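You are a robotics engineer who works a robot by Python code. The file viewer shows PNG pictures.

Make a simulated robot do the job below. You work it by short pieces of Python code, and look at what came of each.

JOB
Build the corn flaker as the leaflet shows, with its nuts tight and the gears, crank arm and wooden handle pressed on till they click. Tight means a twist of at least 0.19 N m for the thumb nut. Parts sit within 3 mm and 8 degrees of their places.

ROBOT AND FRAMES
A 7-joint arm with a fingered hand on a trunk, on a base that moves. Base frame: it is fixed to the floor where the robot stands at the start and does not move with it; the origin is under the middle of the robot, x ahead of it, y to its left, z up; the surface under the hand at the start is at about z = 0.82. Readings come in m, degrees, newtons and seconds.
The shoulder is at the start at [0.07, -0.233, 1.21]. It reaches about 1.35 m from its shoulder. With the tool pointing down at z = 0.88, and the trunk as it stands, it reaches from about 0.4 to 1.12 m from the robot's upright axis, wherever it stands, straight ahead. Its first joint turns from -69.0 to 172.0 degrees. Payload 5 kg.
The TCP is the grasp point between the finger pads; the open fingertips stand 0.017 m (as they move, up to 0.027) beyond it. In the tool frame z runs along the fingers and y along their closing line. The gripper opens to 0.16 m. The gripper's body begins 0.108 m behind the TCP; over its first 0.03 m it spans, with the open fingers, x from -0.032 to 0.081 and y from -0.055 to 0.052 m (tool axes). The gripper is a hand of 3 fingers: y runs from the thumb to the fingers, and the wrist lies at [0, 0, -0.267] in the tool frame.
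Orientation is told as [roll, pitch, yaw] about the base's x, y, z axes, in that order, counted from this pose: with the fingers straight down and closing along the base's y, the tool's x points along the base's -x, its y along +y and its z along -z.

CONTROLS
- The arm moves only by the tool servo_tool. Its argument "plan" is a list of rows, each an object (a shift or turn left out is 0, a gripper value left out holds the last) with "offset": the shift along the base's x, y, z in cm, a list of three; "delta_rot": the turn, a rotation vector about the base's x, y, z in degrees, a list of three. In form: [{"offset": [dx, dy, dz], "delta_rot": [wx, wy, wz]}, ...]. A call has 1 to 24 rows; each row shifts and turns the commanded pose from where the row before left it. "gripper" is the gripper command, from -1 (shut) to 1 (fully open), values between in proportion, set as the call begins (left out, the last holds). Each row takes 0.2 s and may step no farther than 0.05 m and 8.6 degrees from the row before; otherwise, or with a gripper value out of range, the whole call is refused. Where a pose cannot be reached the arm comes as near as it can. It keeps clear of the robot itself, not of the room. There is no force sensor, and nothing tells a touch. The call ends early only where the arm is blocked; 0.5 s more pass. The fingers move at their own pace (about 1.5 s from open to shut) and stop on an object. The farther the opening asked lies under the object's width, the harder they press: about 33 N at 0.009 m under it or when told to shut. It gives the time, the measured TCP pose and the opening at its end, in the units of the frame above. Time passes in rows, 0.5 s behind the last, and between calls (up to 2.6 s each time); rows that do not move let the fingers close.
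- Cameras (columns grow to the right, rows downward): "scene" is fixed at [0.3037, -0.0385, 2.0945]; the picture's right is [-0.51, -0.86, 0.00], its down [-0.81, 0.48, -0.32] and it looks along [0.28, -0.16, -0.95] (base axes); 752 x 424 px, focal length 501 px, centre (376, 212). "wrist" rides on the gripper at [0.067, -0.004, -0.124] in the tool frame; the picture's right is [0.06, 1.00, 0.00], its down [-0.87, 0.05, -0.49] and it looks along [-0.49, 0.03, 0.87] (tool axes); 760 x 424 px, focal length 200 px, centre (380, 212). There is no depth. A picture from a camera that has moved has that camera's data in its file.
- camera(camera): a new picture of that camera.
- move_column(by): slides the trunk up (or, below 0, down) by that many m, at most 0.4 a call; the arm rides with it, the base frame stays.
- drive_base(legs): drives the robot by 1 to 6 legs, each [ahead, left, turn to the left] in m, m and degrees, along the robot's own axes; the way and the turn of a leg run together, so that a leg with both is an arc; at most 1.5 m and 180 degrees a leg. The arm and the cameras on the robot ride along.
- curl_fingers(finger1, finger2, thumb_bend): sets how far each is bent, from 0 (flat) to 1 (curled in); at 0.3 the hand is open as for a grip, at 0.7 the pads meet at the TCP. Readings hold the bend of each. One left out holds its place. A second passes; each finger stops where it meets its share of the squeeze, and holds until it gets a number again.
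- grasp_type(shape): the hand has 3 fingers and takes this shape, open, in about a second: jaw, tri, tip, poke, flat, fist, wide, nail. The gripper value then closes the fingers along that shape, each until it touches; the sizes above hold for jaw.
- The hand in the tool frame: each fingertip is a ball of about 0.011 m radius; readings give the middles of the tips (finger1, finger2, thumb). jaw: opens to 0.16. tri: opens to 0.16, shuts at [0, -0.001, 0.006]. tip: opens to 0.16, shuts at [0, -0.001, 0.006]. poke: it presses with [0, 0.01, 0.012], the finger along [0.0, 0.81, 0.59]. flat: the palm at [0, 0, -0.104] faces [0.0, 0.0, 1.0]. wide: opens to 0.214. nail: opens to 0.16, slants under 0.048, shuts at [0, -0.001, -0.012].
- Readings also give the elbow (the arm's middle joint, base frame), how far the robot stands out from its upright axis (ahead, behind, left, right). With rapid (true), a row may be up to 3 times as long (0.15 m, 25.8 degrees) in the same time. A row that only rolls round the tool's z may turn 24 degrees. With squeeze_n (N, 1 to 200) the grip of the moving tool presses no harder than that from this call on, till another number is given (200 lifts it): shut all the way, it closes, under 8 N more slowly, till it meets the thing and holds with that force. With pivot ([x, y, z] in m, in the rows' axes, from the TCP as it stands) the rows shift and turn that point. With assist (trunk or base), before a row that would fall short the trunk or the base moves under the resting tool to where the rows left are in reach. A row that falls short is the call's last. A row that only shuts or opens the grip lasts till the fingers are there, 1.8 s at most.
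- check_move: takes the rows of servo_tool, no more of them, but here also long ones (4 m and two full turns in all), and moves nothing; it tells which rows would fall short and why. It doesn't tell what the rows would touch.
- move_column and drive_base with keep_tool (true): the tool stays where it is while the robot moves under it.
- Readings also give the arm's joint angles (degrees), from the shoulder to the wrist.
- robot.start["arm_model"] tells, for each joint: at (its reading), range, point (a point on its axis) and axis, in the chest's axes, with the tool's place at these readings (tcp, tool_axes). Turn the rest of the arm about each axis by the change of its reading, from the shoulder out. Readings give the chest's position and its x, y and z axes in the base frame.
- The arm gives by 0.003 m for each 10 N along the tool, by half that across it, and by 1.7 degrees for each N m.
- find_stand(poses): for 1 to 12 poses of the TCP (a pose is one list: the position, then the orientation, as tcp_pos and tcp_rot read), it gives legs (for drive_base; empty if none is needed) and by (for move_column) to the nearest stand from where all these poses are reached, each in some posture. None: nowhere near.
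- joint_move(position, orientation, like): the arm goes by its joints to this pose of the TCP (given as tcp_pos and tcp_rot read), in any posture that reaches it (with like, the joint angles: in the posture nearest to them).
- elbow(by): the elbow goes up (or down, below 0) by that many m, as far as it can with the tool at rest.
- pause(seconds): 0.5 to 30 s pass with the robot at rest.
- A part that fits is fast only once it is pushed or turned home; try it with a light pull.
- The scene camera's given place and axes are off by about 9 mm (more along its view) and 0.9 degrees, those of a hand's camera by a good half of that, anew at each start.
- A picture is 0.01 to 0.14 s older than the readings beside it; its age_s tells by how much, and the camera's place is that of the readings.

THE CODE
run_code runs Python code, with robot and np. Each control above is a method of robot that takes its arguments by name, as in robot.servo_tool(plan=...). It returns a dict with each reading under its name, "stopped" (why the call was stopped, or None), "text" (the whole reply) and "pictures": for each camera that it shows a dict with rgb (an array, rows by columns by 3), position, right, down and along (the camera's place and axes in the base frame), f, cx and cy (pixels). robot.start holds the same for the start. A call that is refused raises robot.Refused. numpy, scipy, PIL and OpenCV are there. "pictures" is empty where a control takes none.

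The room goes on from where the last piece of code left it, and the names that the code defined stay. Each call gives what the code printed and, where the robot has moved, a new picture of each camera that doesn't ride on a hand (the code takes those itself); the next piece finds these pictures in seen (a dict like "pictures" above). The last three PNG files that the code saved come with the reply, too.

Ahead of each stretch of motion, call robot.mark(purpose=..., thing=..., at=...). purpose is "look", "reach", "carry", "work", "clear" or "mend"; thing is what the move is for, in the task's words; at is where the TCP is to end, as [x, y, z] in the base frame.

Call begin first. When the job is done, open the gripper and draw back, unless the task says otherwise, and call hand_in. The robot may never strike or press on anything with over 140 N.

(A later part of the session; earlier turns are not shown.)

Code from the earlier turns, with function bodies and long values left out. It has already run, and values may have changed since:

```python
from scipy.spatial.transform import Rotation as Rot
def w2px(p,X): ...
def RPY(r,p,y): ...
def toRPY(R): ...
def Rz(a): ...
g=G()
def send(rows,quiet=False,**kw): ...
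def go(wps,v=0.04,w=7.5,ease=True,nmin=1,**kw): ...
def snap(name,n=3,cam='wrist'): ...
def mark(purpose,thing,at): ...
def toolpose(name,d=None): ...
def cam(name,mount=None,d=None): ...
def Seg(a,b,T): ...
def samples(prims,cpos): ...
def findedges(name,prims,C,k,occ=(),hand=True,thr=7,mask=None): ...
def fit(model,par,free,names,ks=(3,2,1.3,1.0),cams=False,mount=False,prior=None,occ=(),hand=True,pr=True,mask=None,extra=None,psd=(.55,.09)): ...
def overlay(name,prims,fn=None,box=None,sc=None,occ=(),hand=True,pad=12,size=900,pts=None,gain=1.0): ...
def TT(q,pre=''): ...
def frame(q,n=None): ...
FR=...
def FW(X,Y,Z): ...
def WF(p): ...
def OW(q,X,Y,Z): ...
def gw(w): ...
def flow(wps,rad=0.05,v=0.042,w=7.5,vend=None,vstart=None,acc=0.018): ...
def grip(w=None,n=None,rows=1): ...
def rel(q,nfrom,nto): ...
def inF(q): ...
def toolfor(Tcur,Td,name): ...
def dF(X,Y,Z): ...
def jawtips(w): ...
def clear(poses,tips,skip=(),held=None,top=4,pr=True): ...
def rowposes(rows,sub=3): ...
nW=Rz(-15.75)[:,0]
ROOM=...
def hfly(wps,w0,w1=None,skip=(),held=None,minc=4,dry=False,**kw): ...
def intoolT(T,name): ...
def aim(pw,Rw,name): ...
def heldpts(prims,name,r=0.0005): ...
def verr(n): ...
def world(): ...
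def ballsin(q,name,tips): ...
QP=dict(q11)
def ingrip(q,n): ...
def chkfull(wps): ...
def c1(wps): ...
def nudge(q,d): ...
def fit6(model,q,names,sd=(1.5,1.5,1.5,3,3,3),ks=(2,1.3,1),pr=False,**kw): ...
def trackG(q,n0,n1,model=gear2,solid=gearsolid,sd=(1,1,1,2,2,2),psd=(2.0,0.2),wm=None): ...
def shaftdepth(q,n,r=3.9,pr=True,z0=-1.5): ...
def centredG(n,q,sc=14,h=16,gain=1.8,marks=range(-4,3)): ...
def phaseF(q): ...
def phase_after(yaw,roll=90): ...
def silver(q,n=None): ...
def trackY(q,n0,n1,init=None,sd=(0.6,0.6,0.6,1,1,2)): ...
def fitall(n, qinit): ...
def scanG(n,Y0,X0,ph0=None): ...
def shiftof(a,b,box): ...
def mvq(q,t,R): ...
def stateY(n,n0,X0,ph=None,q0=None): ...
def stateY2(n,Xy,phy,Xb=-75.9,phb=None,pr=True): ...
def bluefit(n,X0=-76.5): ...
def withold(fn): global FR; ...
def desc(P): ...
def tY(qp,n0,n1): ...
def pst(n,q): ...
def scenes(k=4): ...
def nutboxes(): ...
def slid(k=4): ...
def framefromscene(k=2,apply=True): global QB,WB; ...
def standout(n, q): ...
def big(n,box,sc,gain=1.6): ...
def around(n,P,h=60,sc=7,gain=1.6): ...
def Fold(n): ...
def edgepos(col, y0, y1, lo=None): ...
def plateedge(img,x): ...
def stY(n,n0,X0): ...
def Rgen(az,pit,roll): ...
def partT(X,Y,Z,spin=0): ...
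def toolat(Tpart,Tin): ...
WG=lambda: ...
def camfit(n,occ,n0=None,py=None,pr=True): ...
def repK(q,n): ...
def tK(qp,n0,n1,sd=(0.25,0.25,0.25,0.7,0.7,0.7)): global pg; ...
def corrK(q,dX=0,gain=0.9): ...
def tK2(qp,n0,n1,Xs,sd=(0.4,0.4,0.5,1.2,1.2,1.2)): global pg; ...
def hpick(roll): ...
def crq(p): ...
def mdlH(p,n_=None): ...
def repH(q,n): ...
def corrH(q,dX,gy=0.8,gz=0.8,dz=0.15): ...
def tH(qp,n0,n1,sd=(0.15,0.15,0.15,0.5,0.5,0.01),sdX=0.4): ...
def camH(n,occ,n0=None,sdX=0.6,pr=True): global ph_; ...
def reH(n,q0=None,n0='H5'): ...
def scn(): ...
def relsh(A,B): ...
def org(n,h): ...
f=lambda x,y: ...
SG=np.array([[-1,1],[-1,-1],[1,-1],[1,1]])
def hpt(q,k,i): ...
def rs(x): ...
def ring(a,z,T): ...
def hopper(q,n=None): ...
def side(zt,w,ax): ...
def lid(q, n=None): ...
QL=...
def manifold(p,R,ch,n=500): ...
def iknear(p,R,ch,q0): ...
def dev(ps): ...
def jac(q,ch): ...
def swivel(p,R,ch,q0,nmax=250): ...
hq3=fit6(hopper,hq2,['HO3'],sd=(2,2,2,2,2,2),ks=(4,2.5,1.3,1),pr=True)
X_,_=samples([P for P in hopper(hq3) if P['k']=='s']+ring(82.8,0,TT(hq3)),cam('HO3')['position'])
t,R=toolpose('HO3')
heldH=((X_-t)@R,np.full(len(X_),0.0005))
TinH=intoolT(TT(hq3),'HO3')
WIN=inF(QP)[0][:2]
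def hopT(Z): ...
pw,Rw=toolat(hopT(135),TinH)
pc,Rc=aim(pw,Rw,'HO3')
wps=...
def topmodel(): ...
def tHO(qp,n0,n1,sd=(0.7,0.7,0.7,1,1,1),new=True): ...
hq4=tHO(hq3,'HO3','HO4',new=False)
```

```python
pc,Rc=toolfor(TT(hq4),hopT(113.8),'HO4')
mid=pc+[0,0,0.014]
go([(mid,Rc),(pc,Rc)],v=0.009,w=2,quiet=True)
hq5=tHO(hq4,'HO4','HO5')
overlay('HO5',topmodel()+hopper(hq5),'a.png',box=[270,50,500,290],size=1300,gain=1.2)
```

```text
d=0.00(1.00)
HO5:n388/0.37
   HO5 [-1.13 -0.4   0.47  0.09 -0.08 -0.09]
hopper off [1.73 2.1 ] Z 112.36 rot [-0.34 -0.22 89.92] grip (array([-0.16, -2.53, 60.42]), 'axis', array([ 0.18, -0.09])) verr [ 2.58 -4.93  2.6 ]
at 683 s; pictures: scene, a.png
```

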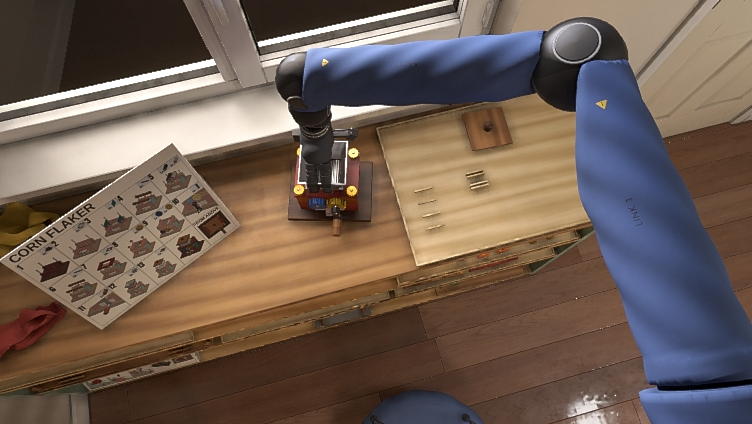

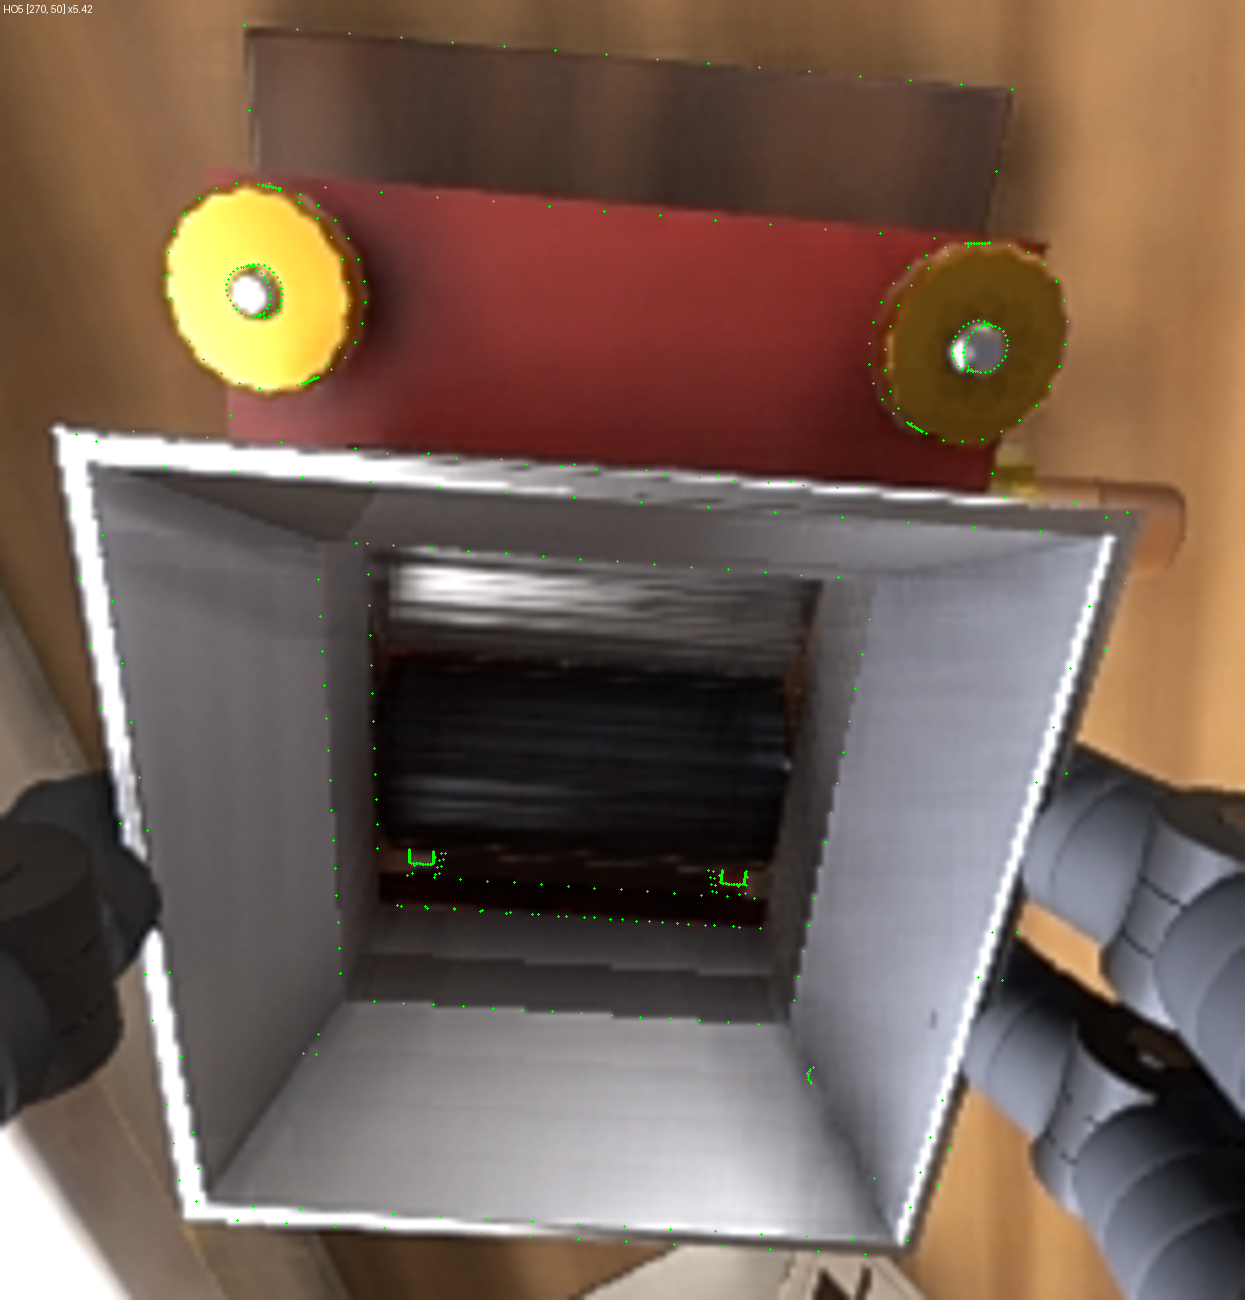

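```python
def corrHO(q,dZ=0,gain=0.8):
    c,e=inF(q); return g.p+dF(-(c[0]-WIN[0])*gain,-(c[1]-WIN[1])*gain,dZ)
go([(corrHO(hq5,0,0.85),g.R)],v=0.002,quiet=True)
hq6=tHO(hq5,'HO5','HO6',sd=(0.3,0.3,0.3,0.4,0.4,0.4))
```

```text
d=0.00(1.00)
HO6:n339/0.34
   HO6 [-0.85 -0.17  0.83  0.1  -0.02 -0.2 ]
hopper off [0.64 0.17] Z 112.13 rot [-0.31 -0.28 89.87] grip (array([-0.23, -2.52, 60.44]), 'axis', array([ 0.15, -0.08])) verr [ 2.98 -5.16  2.39]
at 684 s; pictures: scene
```

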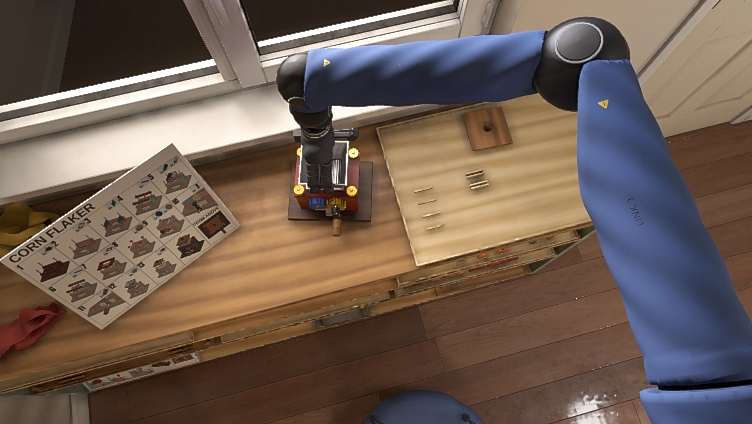

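```python
go([(corrHO(hq6,-1.0,1.0),g.R),(corrHO(hq6,-6.5,1.0),g.R)],v=0.002,quiet=True)
hq7=tHO(hq6,'HO6','HO7',sd=(0.7,0.7,0.7,1,1,1))
overlay('HO7',topmodel()+hopper(hq7),'a.png',box=[270,50,500,290],size=1100,gain=1.2)
```

```text
d=0.00(1.00)
HO7:n350/0.34
   HO7 [-0.68 -0.14  0.5   0.11 -0.12 -0.26]
hopper off [0.03 0.15] Z 108.15 rot [ 5.000e-02 -1.610e+00  8.992e+01] grip (array([-1.12, -1.89, 59.83]), 'axis', array([-1.07,  0.53])) verr [ 3.39 -6.    4.28]
at 685 s; pictures: scene, a.png
```

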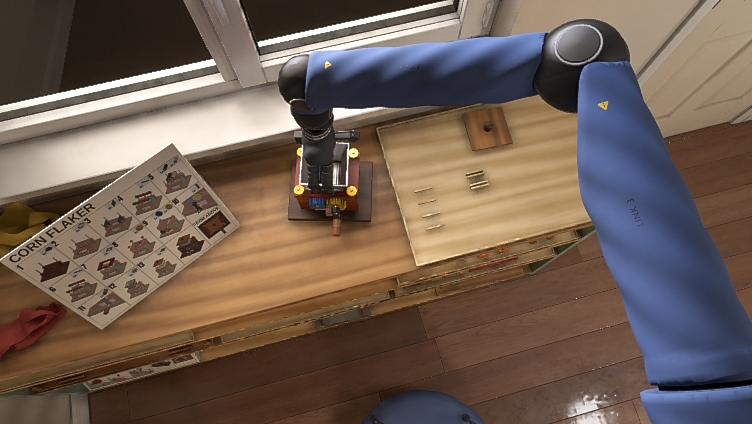

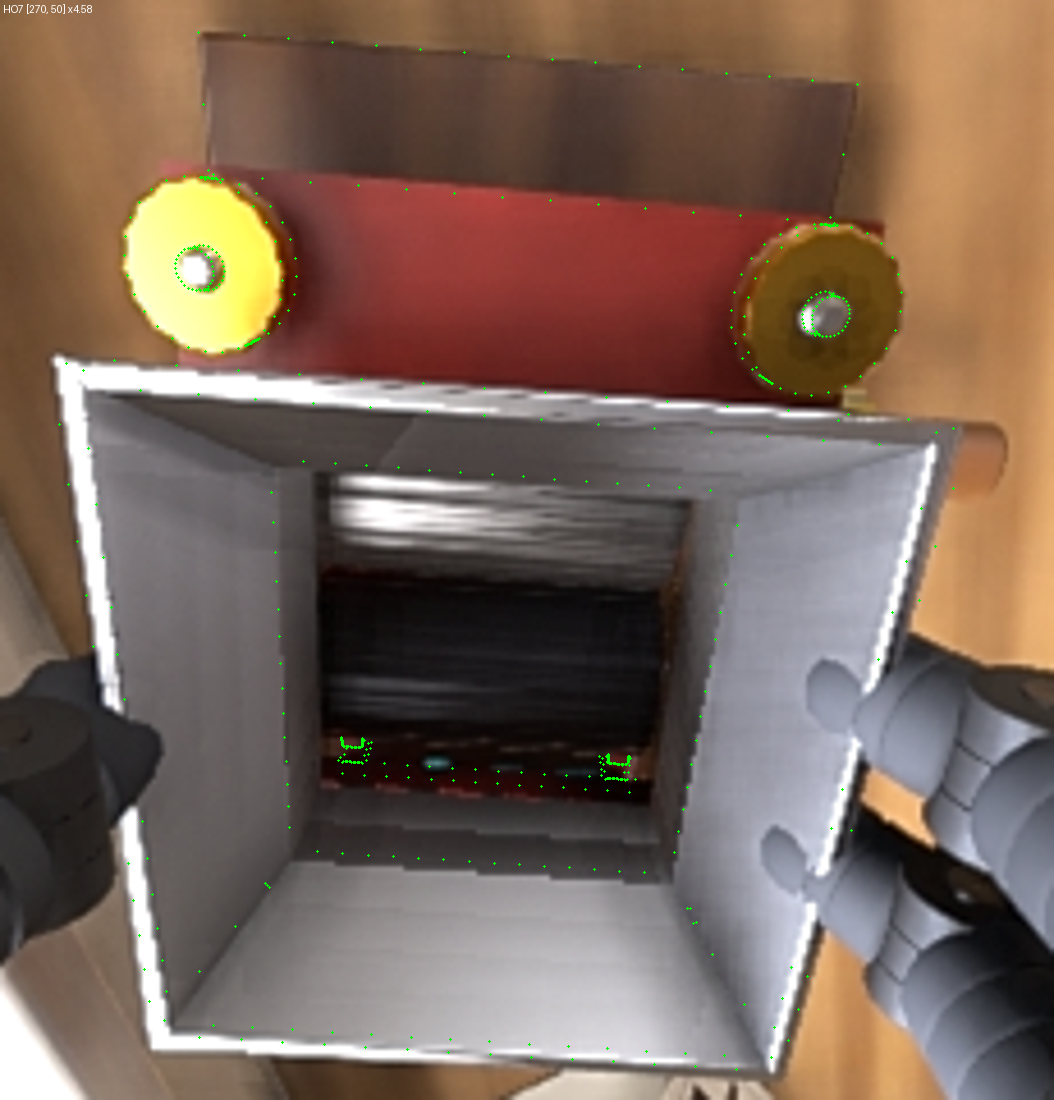

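```python
print(g.last['fingertips'],g.last['bend'],g.pics['HO6']['tips'])
def score(n,P,occ=()):
    C=cam(n); idx,tg,nr,wt=findedges(n,P,C,1,occ,True); X_,_=samples(P,C['position']); e=((w2px(C,X_[idx])-tg)*nr).sum(1); return float((wt*np.exp(-(e/0.4)**2)).sum())
best_=[]
for dz in (1,3,5):
  for rx in (-3,0,3):
    q=fit6(hopper,nudge(rel(hq6,'HO6','HO7'),[0,0,dz,0,rx,0]),['HO7'],sd=(3,3,3,4,4,3),ks=(4,2.5,1.3,1)); best_.append((score('HO7',hopper(q)),q))
best_.sort(key=lambda a:-a[0])
for s,q in best_[:4]: c,e=inF(q); print(round(s),(c[:2]-WIN).round(2),c[2],e,ingrip(q,'HO7'))
hq7=best_[0][1]
print([WF(OW(hq7,s[0]*41.4,s[1]*41.4,0)).round(1).tolist() for s in SG], ballsin(hq7,'HO7',g.last['fingertips']))
overlay('HO7',topmodel()+hopper(hq7),'a.png',box=[270,50,500,300],size=1200,gain=1.2)
```

```text
[[0.0153, 0.0559, 0.0061], [-0.0156, 0.056, 0.0065], [0.0002, -0.0641, 0.0054]] [0.47, 0.47, 0.45] [[ 0.0148  0.0579  0.0061]
 [-0.0158  0.0582  0.0058]
 [ 0.     -0.0662  0.0056]]
87 [-0.09  2.81] 108.49 [ 0.15 -3.73 90.04] (array([-3.78, -1.76, 59.51]), 'axis', array([-3.2 ,  0.64]))
87 [-0.09  2.79] 108.51 [ 0.17 -3.71 90.07] (array([-3.76, -1.76, 59.5 ]), 'axis', array([-3.17,  0.66]))
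87 [-0.15  2.9 ] 108.42 [ 0.28 -3.79 90.09] (array([-3.87, -1.71, 59.59]), 'axis', array([-3.25,  0.77]))
81 [0.09 0.91] 110.09 [ 0.68 -0.34 90.77] (array([-1.9 , -1.96, 57.9 ]), 'axis', array([0.2 , 1.15]))
[[-42.2, -37.7, 105.9], [40.6, -37.6, 105.7], [40.5, 45.0, 111.1], [-42.3, 44.9, 111.3]] [[-15.8, 58.3, 53.7], [15.0, 58.3, 51.6], [-1.3, -61.7, 54.9]]
at 685 s; pictures: a.png
```

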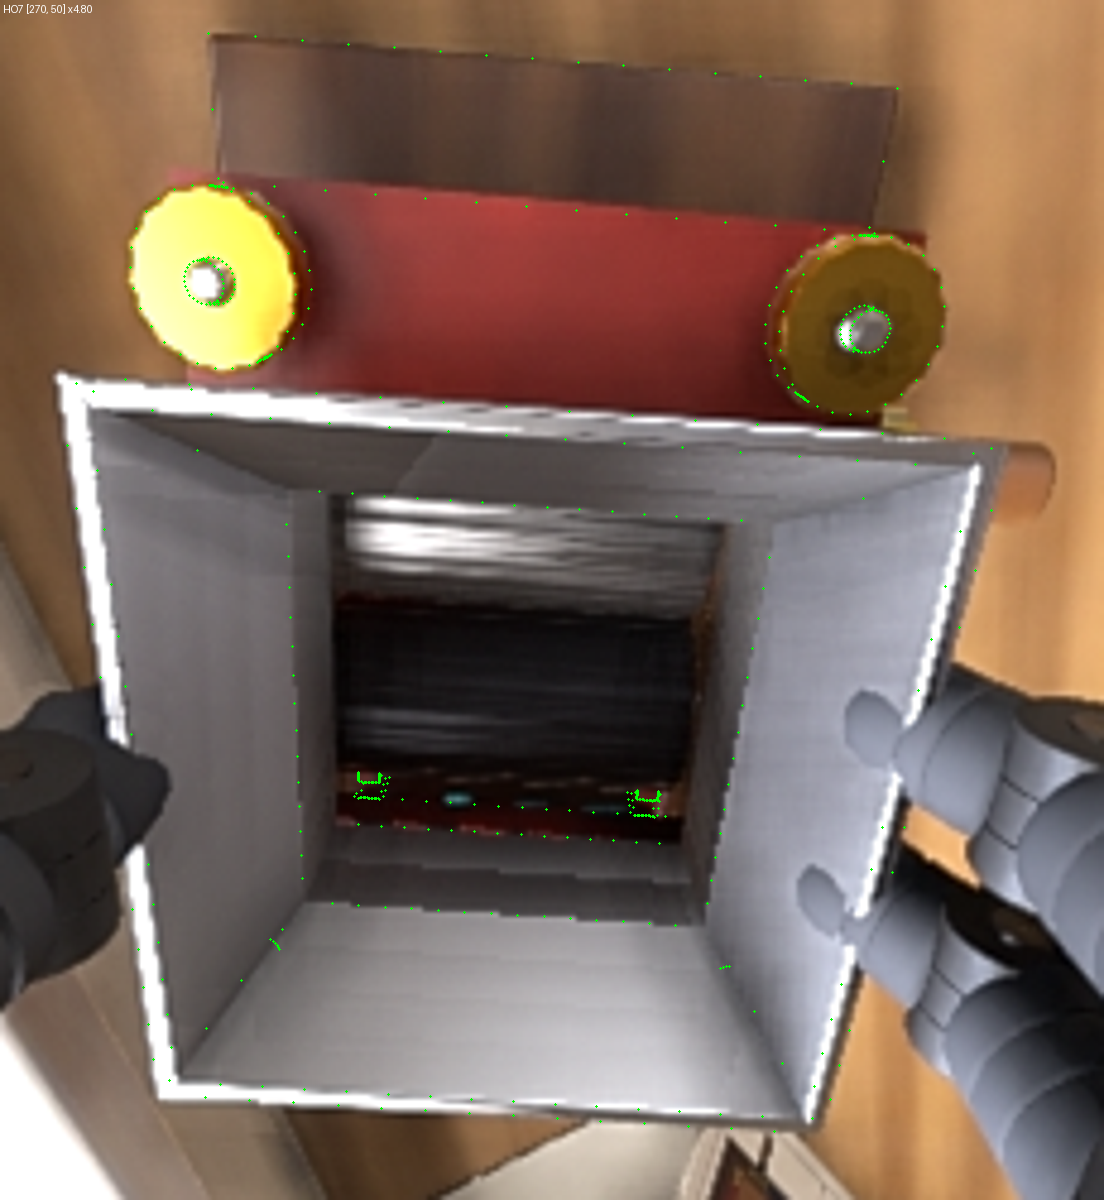

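```python
mark('mend','hopper',g.p+dF(0,-3.8,-2))
p1=g.p+dF(0,0,2.0); p2=p1+dF(0,-3.0,0)
go([(p1,g.R),(p2,g.R)],v=0.002,quiet=True)
hq8=tHO(hq7,'HO7','HO8',sd=(1.5,1.5,1.5,2,2,1)); print(g.last['fingertips'])
print([WF(OW(hq8,s[0]*41.4,s[1]*41.4,0)).round(1).tolist() for s in SG])
overlay('HO8',topmodel()+hopper(hq8),'a.png',box=[270,50,500,300],size=1100,gain=1.2)
```

```text
d=0.00(1.00)
HO8:n365/0.35
   HO8 [-0.85 -0.3   1.55  0.03 -0.25 -0.21]
hopper off [-0.02  0.1 ] Z 108.67 rot [-0.22 -3.49 89.93] grip (array([-3.52, -1.88, 59.5 ]), 'axis', array([-2.92,  0.39])) verr [ 3.2  -5.49  2.45]
[[0.0153, 0.0559, 0.0061], [-0.0156, 0.056, 0.0065], [0.0002, -0.0641, 0.0054]]
[[-42.2, -40.3, 106.0], [40.6, -40.4, 106.3], [40.7, 42.2, 111.3], [-42.1, 42.3, 111.0]]
at 686 s; pictures: scene, a.png
```

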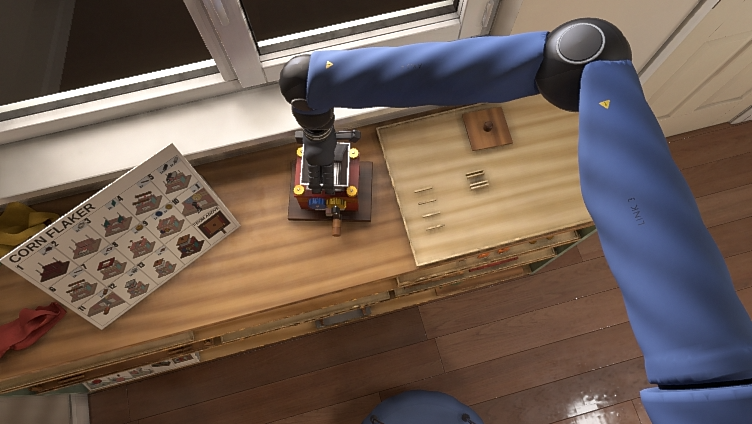

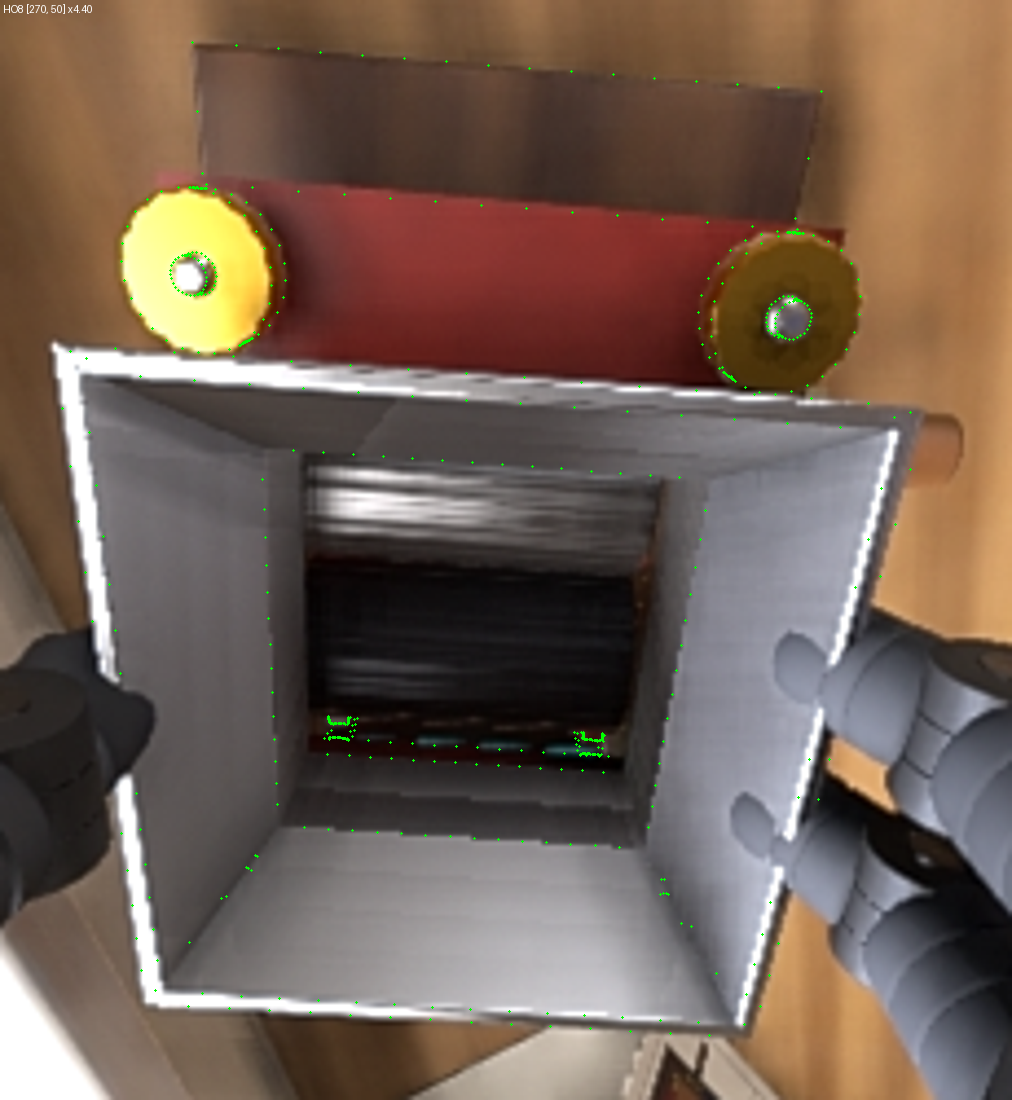

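```python
p1=g.p+dF(0,-1.3,0)
T8=TT(hq8); Tl=hopT(106.2); dR=Rot.from_matrix(Tl[1]@T8[1].T).as_rotvec()
Td=(FW(WIN[0],WIN[1]-1.2,106.2),Rot.from_rotvec(dR*0.85).as_matrix()@T8[1])
p2,R2=toolfor(T8,Td,'HO8'); print(WF(g.p),WF(p2))
go([(p1,g.R),(p2,R2)],v=0.002,w=1,quiet=True)
hq9=tHO(hq8,'HO8','HO9',sd=(1.5,1.5,1.5,2,2,1)); print(g.last['fingertips'])
print([WF(OW(hq9,s[0]*41.4,s[1]*41.4,0)).round(1).tolist() for s in SG])
overlay('HO9',topmodel()+hopper(hq9),'a.png',box=[270,50,500,300],size=1100,gain=1.2)
```

```text
[ -6.49139799   2.3390979  165.67069604] [ -6.39236885   4.0279882  163.33000089]
d=0.00(1.00)
HO9:n334/0.32
   HO9 [-0.9  -0.48  1.15  0.15 -0.18 -0.31]
hopper off [-0.21 -2.23] Z 106.12 rot [ 0.34 -0.29 89.87] grip (array([-3.36, -1.95, 59.74]), 'axis', array([-2.75,  0.67])) verr [ 3.15 -6.19  2.61]
[[0.0153, 0.0559, 0.0061], [-0.0156, 0.056, 0.0065], [0.0002, -0.0641, 0.0054]]
[[-42.4, -42.7, 106.2], [40.4, -42.9, 105.7], [40.5, 39.9, 106.1], [-42.2, 40.1, 106.6]]
at 688 s; pictures: scene, a.png
```

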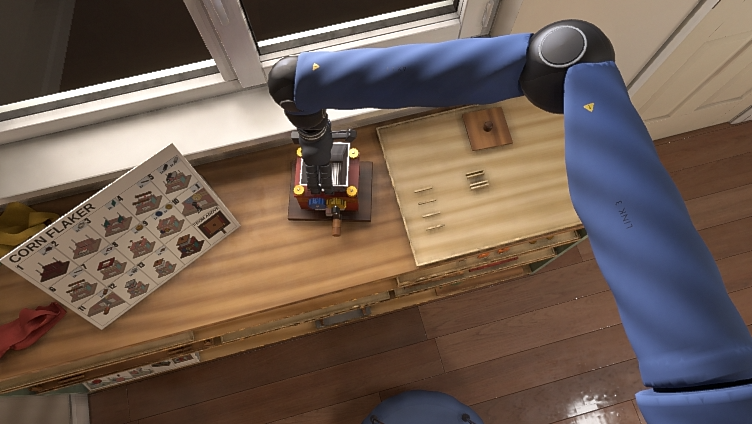

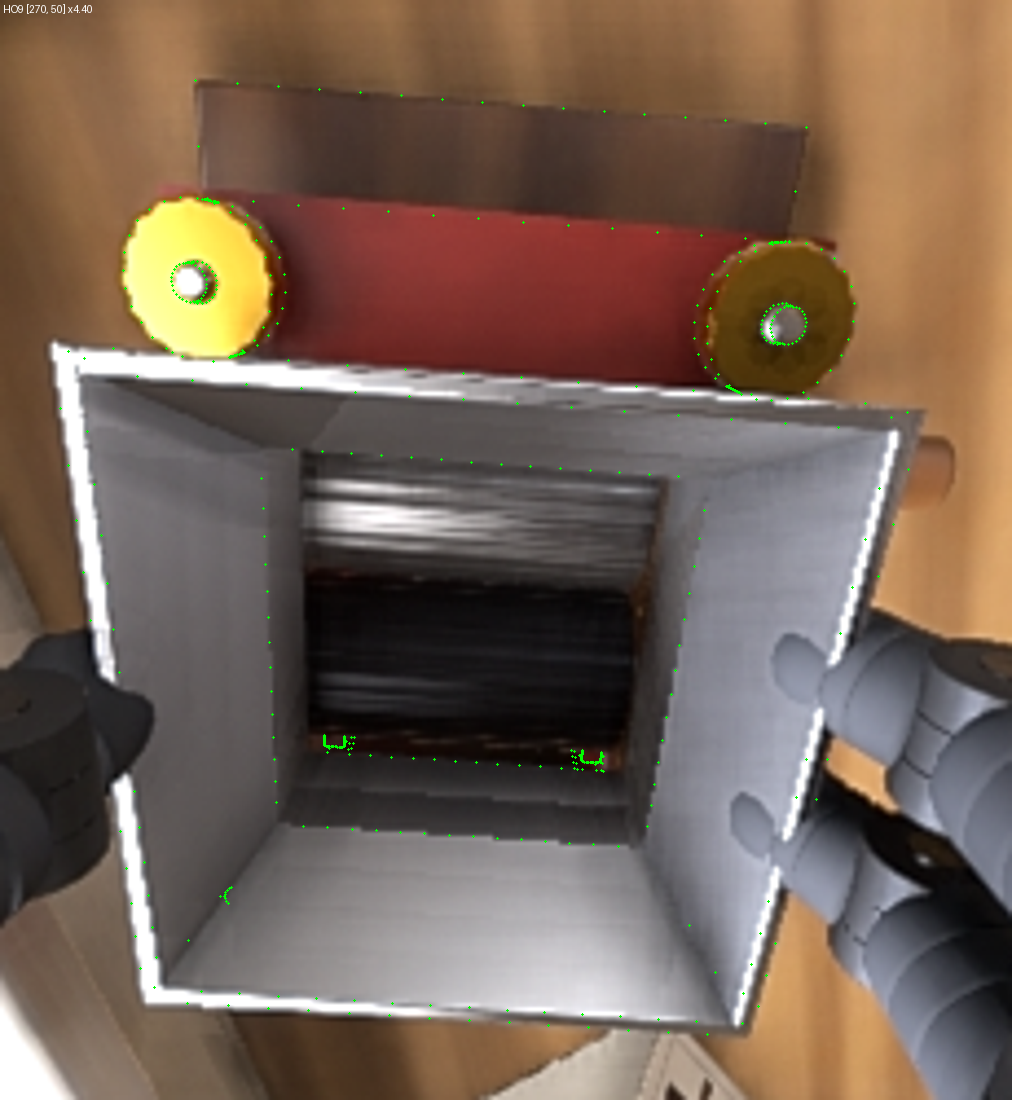

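```python
mark('carry','hopper',g.p+dF(0,0.8,-2.8))
go([(g.p+dF(0,0.8,-2.8),g.R)],v=0.0015,quiet=True)
hq10=tHO(hq9,'HO9','HO10',sd=(1,1,1,1.5,1.5,1)); print(g.last['fingertips'])
print([WF(OW(hq10,s[0]*41.4,s[1]*41.4,0)).round(1).tolist() for s in SG])
```

```text
d=0.00(1.00)
HO10:n347/0.38
   HO10 [-1.35 -0.38  0.89  0.1  -0.09 -0.33]
hopper off [-0.02 -1.86] Z 104.96 rot [ 0.37 -0.22 90.03] grip (array([-3.4 , -1.86, 59.7 ]), 'axis', array([-2.79,  0.75])) verr [ 3.37 -6.54  4.2 ]
[[0.0153, 0.0559, 0.0061], [-0.0156, 0.056, 0.0065], [0.0002, -0.0641, 0.0054]]
[[-42.1, -42.4, 105.1], [40.7, -42.4, 104.5], [40.6, 40.4, 104.8], [-42.2, 40.4, 105.4]]
at 688 s; pictures: scene
```

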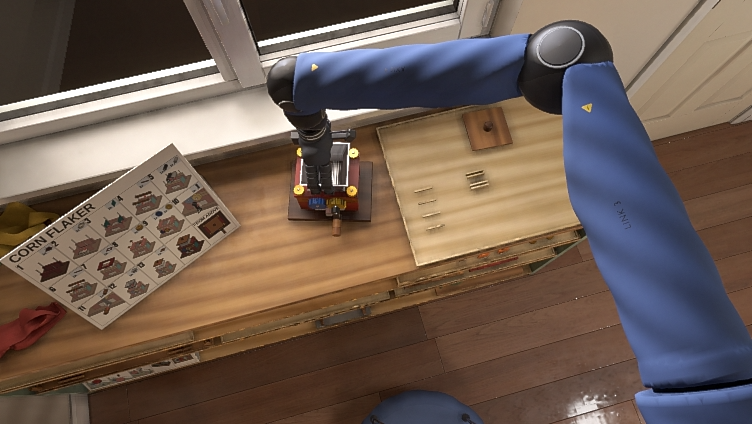

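```python
mark('clear','hopper',g.p+[0,0,0.04])
send([{'offset':[0,0,0]}],gripper=gw(0.128),quiet=True); print(g.last['fingertips'])
snap('HO11'); g.dp['HO11']=g.dp['HO10'].copy(); M=topmodel()
fit(lambda q_,n:M,{'d':0},{'d':1},['HO11'],ks=(4,2.5,1.3,1),cams=True,occ=hopper(hq10),psd=(2.0,0.2),pr=True)
hq11=fit6(hopper,hq10,['HO11'],sd=(1.5,1.5,1.5,1.5,1.5,1),ks=(3,2,1.3,1)); c,e=inF(hq11); print((c[:2]-WIN).round(2),c[2],e)
overlay('HO11',topmodel()+hopper(hq11),'a.png',box=[270,50,500,300],size=1100,gain=1.2)
```

```text
[[0.015, 0.0745, 0.006], [-0.0145, 0.0746, 0.0059], [-0.0003, -0.0752, 0.0052]]
d=0.00(1.00)
HO11:n379/0.38
   HO11 [-1.54 -0.92  0.4  -0.03 -0.15 -0.24]
[-0.12 -1.86] 104.88 [ 0.37 -0.1  90.07]
at 690 s; pictures: scene, a.png
```

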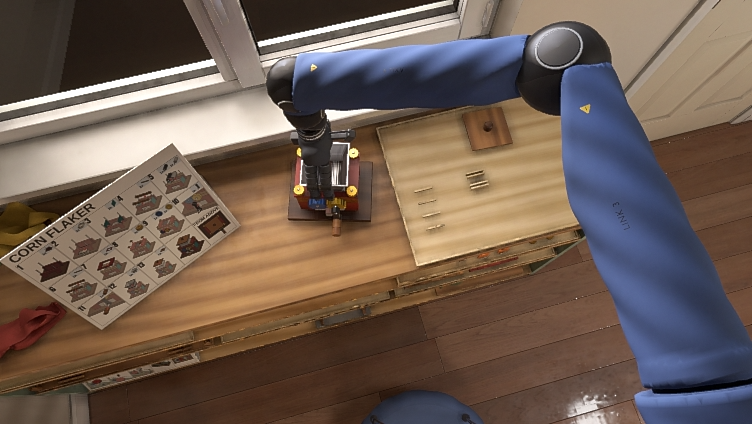

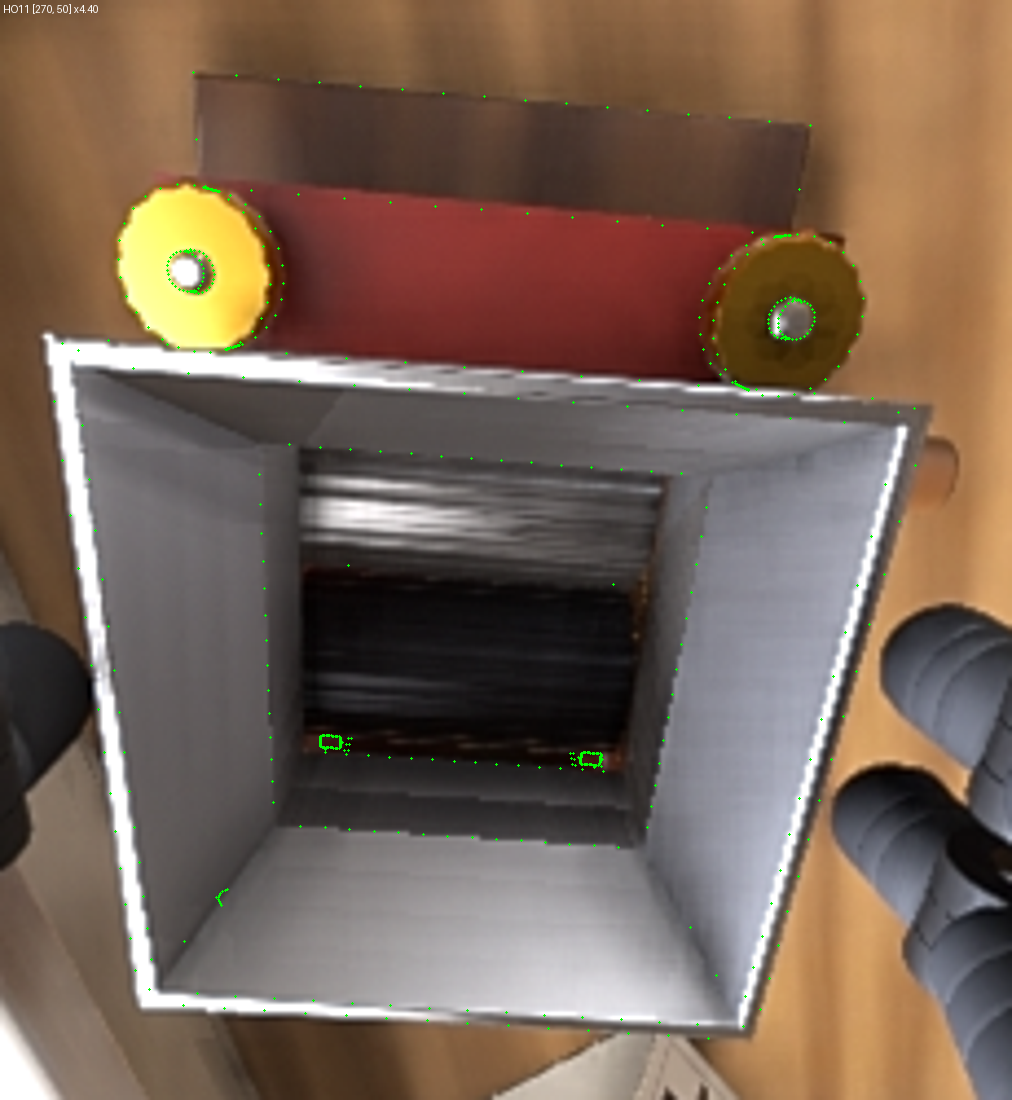

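```python
import inspect
print(g.p, toRPY(g.R) if callable(toRPY) else None)
print({k:v for k,v in g.last.items() if k not in ('text','pictures')})
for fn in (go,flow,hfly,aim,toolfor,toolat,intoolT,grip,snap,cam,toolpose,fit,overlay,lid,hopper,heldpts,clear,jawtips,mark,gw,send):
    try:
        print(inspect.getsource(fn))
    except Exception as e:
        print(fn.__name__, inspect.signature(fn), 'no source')
print(QL, hq11)
print(ROOM.keys())
```

```text
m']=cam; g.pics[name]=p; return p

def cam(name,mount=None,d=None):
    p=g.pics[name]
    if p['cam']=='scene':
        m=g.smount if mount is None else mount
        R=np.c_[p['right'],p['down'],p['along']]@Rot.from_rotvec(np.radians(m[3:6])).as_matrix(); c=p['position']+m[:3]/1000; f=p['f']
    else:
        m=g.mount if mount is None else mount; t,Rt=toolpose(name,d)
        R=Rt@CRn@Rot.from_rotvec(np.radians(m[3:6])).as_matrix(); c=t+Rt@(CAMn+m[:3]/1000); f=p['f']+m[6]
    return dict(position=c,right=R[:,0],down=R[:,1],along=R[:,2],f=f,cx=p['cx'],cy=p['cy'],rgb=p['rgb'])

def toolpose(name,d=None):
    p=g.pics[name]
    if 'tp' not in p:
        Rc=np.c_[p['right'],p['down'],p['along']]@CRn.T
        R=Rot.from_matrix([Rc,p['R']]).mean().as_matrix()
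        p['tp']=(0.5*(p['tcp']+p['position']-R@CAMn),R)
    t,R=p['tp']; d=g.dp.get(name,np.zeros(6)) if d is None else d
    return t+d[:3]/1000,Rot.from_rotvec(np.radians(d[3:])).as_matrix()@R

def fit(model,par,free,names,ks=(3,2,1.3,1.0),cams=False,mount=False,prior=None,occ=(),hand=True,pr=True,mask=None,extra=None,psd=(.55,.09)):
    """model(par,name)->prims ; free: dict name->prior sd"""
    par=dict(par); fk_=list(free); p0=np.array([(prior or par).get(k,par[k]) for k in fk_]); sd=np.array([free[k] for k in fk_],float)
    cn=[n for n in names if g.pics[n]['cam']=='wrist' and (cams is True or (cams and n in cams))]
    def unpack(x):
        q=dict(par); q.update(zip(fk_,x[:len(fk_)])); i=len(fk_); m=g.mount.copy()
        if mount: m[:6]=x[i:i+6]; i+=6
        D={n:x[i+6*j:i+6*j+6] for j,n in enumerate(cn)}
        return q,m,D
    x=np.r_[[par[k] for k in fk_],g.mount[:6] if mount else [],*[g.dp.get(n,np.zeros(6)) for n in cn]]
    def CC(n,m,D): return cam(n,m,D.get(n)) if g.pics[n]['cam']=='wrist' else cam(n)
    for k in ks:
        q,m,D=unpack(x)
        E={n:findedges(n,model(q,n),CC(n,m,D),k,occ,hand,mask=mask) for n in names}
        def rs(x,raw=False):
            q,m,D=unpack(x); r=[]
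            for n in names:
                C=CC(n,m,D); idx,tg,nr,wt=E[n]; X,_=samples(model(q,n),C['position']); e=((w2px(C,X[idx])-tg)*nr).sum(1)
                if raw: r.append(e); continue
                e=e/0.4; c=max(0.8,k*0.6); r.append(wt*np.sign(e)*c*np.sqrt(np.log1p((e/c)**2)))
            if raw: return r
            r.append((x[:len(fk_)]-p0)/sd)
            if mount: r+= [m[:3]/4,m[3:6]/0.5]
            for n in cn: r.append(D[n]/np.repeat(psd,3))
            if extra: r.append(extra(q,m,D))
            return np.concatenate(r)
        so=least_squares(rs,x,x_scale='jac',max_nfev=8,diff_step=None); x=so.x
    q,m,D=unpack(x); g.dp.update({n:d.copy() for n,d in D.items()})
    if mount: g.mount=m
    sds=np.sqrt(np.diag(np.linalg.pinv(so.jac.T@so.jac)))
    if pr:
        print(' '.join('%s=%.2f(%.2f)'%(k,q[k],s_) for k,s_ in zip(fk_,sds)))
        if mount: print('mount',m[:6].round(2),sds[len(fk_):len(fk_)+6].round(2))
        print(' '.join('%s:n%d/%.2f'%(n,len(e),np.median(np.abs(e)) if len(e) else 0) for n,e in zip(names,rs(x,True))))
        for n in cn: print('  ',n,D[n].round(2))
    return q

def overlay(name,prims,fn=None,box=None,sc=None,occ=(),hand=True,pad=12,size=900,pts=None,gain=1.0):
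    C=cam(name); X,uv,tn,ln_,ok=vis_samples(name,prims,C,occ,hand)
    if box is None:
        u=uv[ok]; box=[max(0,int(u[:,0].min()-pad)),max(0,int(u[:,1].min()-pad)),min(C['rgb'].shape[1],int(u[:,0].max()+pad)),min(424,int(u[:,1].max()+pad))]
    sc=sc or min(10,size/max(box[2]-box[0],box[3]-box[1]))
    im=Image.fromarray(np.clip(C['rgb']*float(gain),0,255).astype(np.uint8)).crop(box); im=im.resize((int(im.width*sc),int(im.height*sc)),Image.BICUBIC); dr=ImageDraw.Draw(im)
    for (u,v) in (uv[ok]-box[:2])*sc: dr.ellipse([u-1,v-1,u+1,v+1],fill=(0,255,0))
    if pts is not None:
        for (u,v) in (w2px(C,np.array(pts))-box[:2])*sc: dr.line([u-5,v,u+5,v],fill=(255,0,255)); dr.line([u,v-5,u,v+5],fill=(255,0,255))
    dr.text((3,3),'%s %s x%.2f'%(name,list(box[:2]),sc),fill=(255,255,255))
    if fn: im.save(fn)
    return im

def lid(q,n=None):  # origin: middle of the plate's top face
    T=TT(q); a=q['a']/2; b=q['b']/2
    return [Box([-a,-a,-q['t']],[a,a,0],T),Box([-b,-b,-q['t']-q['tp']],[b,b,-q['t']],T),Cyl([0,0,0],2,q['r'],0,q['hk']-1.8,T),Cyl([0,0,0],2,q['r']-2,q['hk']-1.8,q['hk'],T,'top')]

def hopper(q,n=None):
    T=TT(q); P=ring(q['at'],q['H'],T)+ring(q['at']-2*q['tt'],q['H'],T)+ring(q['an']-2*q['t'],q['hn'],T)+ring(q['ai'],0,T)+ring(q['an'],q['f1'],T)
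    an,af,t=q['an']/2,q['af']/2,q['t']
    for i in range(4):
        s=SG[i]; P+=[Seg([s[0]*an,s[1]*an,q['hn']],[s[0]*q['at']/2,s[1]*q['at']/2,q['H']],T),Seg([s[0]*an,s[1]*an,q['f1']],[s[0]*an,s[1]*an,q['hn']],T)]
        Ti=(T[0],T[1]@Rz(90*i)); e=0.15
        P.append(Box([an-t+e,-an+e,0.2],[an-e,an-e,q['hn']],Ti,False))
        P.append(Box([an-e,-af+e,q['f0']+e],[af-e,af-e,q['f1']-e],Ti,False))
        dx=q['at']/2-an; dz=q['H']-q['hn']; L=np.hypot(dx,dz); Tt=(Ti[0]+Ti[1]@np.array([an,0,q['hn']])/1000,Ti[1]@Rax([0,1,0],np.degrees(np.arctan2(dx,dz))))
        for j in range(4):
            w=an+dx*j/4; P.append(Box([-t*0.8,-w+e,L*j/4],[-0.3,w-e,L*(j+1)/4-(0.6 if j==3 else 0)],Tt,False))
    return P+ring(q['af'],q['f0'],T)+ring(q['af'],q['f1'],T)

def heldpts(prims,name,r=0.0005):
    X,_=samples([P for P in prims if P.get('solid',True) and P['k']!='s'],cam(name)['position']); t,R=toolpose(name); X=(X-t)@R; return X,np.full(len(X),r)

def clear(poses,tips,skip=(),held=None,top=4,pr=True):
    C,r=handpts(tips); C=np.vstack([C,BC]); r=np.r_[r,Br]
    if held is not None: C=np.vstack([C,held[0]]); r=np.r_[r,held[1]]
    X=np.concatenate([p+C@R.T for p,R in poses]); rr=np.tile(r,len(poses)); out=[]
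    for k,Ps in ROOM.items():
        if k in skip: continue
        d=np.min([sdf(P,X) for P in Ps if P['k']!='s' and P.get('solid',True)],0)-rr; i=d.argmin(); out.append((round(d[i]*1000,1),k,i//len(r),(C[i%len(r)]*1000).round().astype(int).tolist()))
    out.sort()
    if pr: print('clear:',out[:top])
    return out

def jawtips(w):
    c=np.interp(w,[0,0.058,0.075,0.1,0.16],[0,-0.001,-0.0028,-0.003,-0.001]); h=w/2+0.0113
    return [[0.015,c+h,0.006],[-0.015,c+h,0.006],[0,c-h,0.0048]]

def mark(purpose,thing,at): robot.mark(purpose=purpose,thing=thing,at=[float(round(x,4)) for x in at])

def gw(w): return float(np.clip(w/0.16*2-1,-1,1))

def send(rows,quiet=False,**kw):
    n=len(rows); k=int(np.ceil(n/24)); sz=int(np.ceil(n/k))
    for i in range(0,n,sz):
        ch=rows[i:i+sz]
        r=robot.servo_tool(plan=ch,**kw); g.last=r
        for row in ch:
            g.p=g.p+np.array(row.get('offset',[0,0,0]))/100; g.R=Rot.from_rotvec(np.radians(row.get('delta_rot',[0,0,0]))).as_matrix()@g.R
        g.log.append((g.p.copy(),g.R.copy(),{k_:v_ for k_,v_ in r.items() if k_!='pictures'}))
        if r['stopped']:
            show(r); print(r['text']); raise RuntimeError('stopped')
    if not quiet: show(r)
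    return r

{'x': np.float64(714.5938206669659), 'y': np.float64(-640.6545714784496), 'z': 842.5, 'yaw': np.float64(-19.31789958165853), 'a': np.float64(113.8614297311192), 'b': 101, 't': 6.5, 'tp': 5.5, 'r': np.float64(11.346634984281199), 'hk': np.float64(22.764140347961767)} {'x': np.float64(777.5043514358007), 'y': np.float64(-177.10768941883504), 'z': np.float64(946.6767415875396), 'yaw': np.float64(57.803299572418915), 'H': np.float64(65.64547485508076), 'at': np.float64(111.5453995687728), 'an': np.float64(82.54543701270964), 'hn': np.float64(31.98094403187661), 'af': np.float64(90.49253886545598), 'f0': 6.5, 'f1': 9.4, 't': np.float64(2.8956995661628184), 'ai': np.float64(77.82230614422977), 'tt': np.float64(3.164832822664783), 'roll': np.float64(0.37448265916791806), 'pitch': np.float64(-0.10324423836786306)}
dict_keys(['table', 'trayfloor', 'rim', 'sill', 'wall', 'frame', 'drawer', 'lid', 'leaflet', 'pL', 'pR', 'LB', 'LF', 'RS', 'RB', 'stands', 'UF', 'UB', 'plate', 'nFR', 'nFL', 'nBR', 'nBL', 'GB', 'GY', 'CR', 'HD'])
at 690 s; pictures: none, as the robot has not moved
```

```python
print(g.p, toRPY(g.R))
print({k:v for k,v in g.last.items() if k not in ('text','pictures')})
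```

```text
[ 0.77594161 -0.16921281  1.00232468] [ 0.18093141  2.46684864 58.57808123]
{'stopped': None, 'clock': 689.7, 'tcp_pos': [0.777, -0.1745, 1.0039], 'tcp_rot': [-0.1, 2.7, 58.0], 'grip_width': 0.1273, 'shape': 'jaw', 'bend': [0.38, 0.38, 0.38], 'fingertips': [[0.015, 0.0745, 0.006], [-0.0145, 0.0746, 0.0059], [-0.0003, -0.0752, 0.0052]], 'joint angles': [90.5, 10.9, -114.3, 75.6, -69.4, 5.8, -3.2], 'elbow': [0.5021, -0.4374, 1.5327], "joints allow a turn about the tool's z of": [180.0, -180.0], 'trunk travel left (down, up)': [-0.93, 0.01], 'robot x, y, heading': [-0.0592, -0.0167, -10.5], 'stands out': [0.944, 0.28, 0.28, 0.406], 'chest position': [-0.0504, -0.0231, 1.5417], 'chest axes': [[0.9821, -0.1882, -0.0056], [0.1882, 0.9821, 0.0021], [0.0051, -0.0031, 1.0]]}
at 690 s; pictures: none, as the robot has not moved
```

```python
ROOM['hopper']=[P for P in hopper(hq11) if P['k']=='b']
print([ (P['k'],P.get('solid',True)) for P in ROOM['hopper']][:4], len(ROOM['hopper']))
RL=RPY(0,0,70.7) if 'RPY' in globals() else None
print(np.round(RL,3))
```

```text
[('b', True), ('b', True), ('b', True), ('b', True)] 24
[[-0.331 -0.944  0.   ]
 [-0.944  0.331  0.   ]
 [ 0.     0.    -1.   ]]
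at 690 s; pictures: none, as the robot has not moved
```

```python
pk=np.array([QL['x'],QL['y'],QL['z']+QL['hk']])/1000
print(pk)
# tool y axis in world
yL=RL[:,1]
pgrip=np.array([pk[0],pk[1],pk[2]-0.009+0.0054])-yL*0.0022
phov=pgrip+np.array([0,0.0044,0.045])
p_save,R_save=g.p.copy(),g.R.copy()
up=g.p+np.array([0,0,0.04])
rows=flow([(up,None)],v=0.025,vend=0.02)
print(len(rows),[round(r['offset'][2],2) for r in rows])
clear(rowposes(rows),jawtips(0.128))
g.p=up
try:
    hfly([((0.745,-0.235,1.065),None),((0.68,-0.42,1.045),RPY(0,0,65)),((phov[0]-0.005,phov[1]+0.03,0.965),RL),(phov,RL)],0.128,0.045,dry=True,rad=0.08)
finally:
    g.p,g.R=p_save,R_save
print(phov)
```

```text
[ 0.71459382 -0.64065457  0.86526414]
2 [1.82, 2.18]
clear: [(np.float64(4.3), 'hopper', np.int64(0), [0, -77, -5]), (np.float64(41.7), 'plate', np.int64(0), [0, -77, 5]), (np.float64(44.2), 'nFL', np.int64(0), [-15, 73, 6]), (np.float64(46.6), 'GB', np.int64(0), [-15, 73, 6])]
clear: [(np.float64(-27.1), 'sill', np.int64(44), [0, -70, -53]), (np.float64(14.1), 'wall', np.int64(44), [0, -77, 5]), (np.float64(21.5), 'hopper', np.int64(0), [0, -77, 5]), (np.float64(49.2), 'lid', np.int64(44), [15, 73, 6])]
clear: [(np.float64(-22.4), 'sill', np.int64(44), [0, -64, -57]), (np.float64(17.9), 'hopper', np.int64(0), [-15, 33, 6]), (np.float64(23.6), 'wall', np.int64(44), [0, -64, -57]), (np.float64(32.2), 'lid', np.int64(44), [15, 33, 6])]
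not moved; rows 15
[ 0.71667018 -0.6369817   0.90666414]
at 690 s; pictures: scene
```

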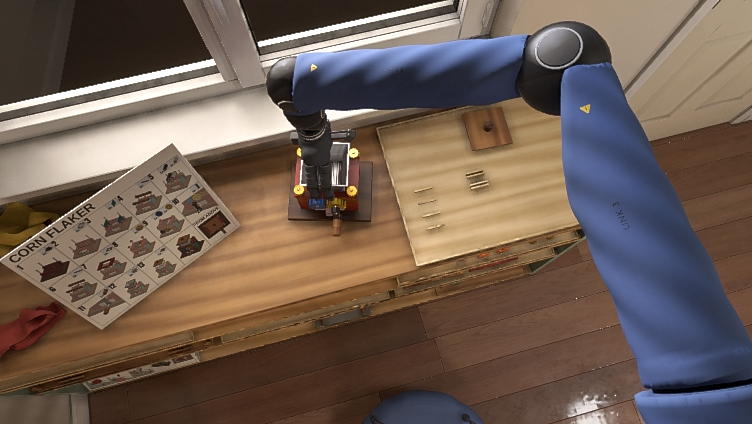

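```python
RL=RPY(0,0,QL['yaw']); yL=RL[:,1]
pgrip=np.array([pk[0],pk[1],pk[2]-0.009+0.0054])-yL*0.0022
phov=pgrip+np.array([0,0.0044,0.04])
print(pgrip,phov, nW@pgrip)
clear([(pgrip,RL)],jawtips(0.036)); clear([(phov,RL)],jawtips(0.04))
p_save,R_save=g.p.copy(),g.R.copy()
g.p=up
try:
    wl=[((0.74,-0.24,1.062),RPY(0,1.5,48)),((0.675,-0.44,1.03),RPY(0,0,10)),((phov[0]-0.02,phov[1]+0.02,0.955),RL),(phov,RL)]
    hfly(wl,0.128,0.04,dry=True,rad=0.08)
    print(chkfull(wl))
finally:
    g.p,g.R=p_save,R_save
```

```text
[ 0.71386604 -0.64273071  0.86166414] [ 0.71386604 -0.63833071  0.90166414] 0.8615272207426086
clear: [(np.float64(2.2), 'lid', np.int64(0), [15, 29, 6]), (np.float64(14.7), 'trayfloor', np.int64(0), [15, 29, 6]), (np.float64(19.5), 'table', np.int64(0), [15, 29, 6]), (np.float64(21.8), 'sill', np.int64(0), [-24, 44, -113])]
clear: [(np.float64(25.2), 'sill', np.int64(0), [-15, 56, -55]), (np.float64(26.8), 'lid', np.int64(0), [0, -32, 5]), (np.float64(54.7), 'trayfloor', np.int64(0), [15, 31, 6]), (np.float64(59.5), 'table', np.int64(0), [15, 31, 6])]
clear: [(np.float64(21.0), 'hopper', np.int64(0), [0, -77, 5]), (np.float64(24.5), 'sill', np.int64(47), [-15, 67, -61]), (np.float64(45.2), 'lid', np.int64(47), [-15, 73, 6]), (np.float64(54.7), 'trayfloor', np.int64(47), [15, 73, 6])]
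clear: [(np.float64(18.9), 'hopper', np.int64(0), [-15, 31, 6]), (np.float64(25.2), 'sill', np.int64(47), [-15, 56, -55]), (np.float64(26.8), 'lid', np.int64(47), [0, -32, 5]), (np.float64(54.7), 'trayfloor', np.int64(47), [15, 31, 6])]
not moved; rows 16
every row is in reach
fingertips at the last pose, as now bent (base frame): [[0.725, -0.569, 0.856], [0.753, -0.58, 0.856], [0.688, -0.716, 0.857]]
at 690 s; pictures: scene
```

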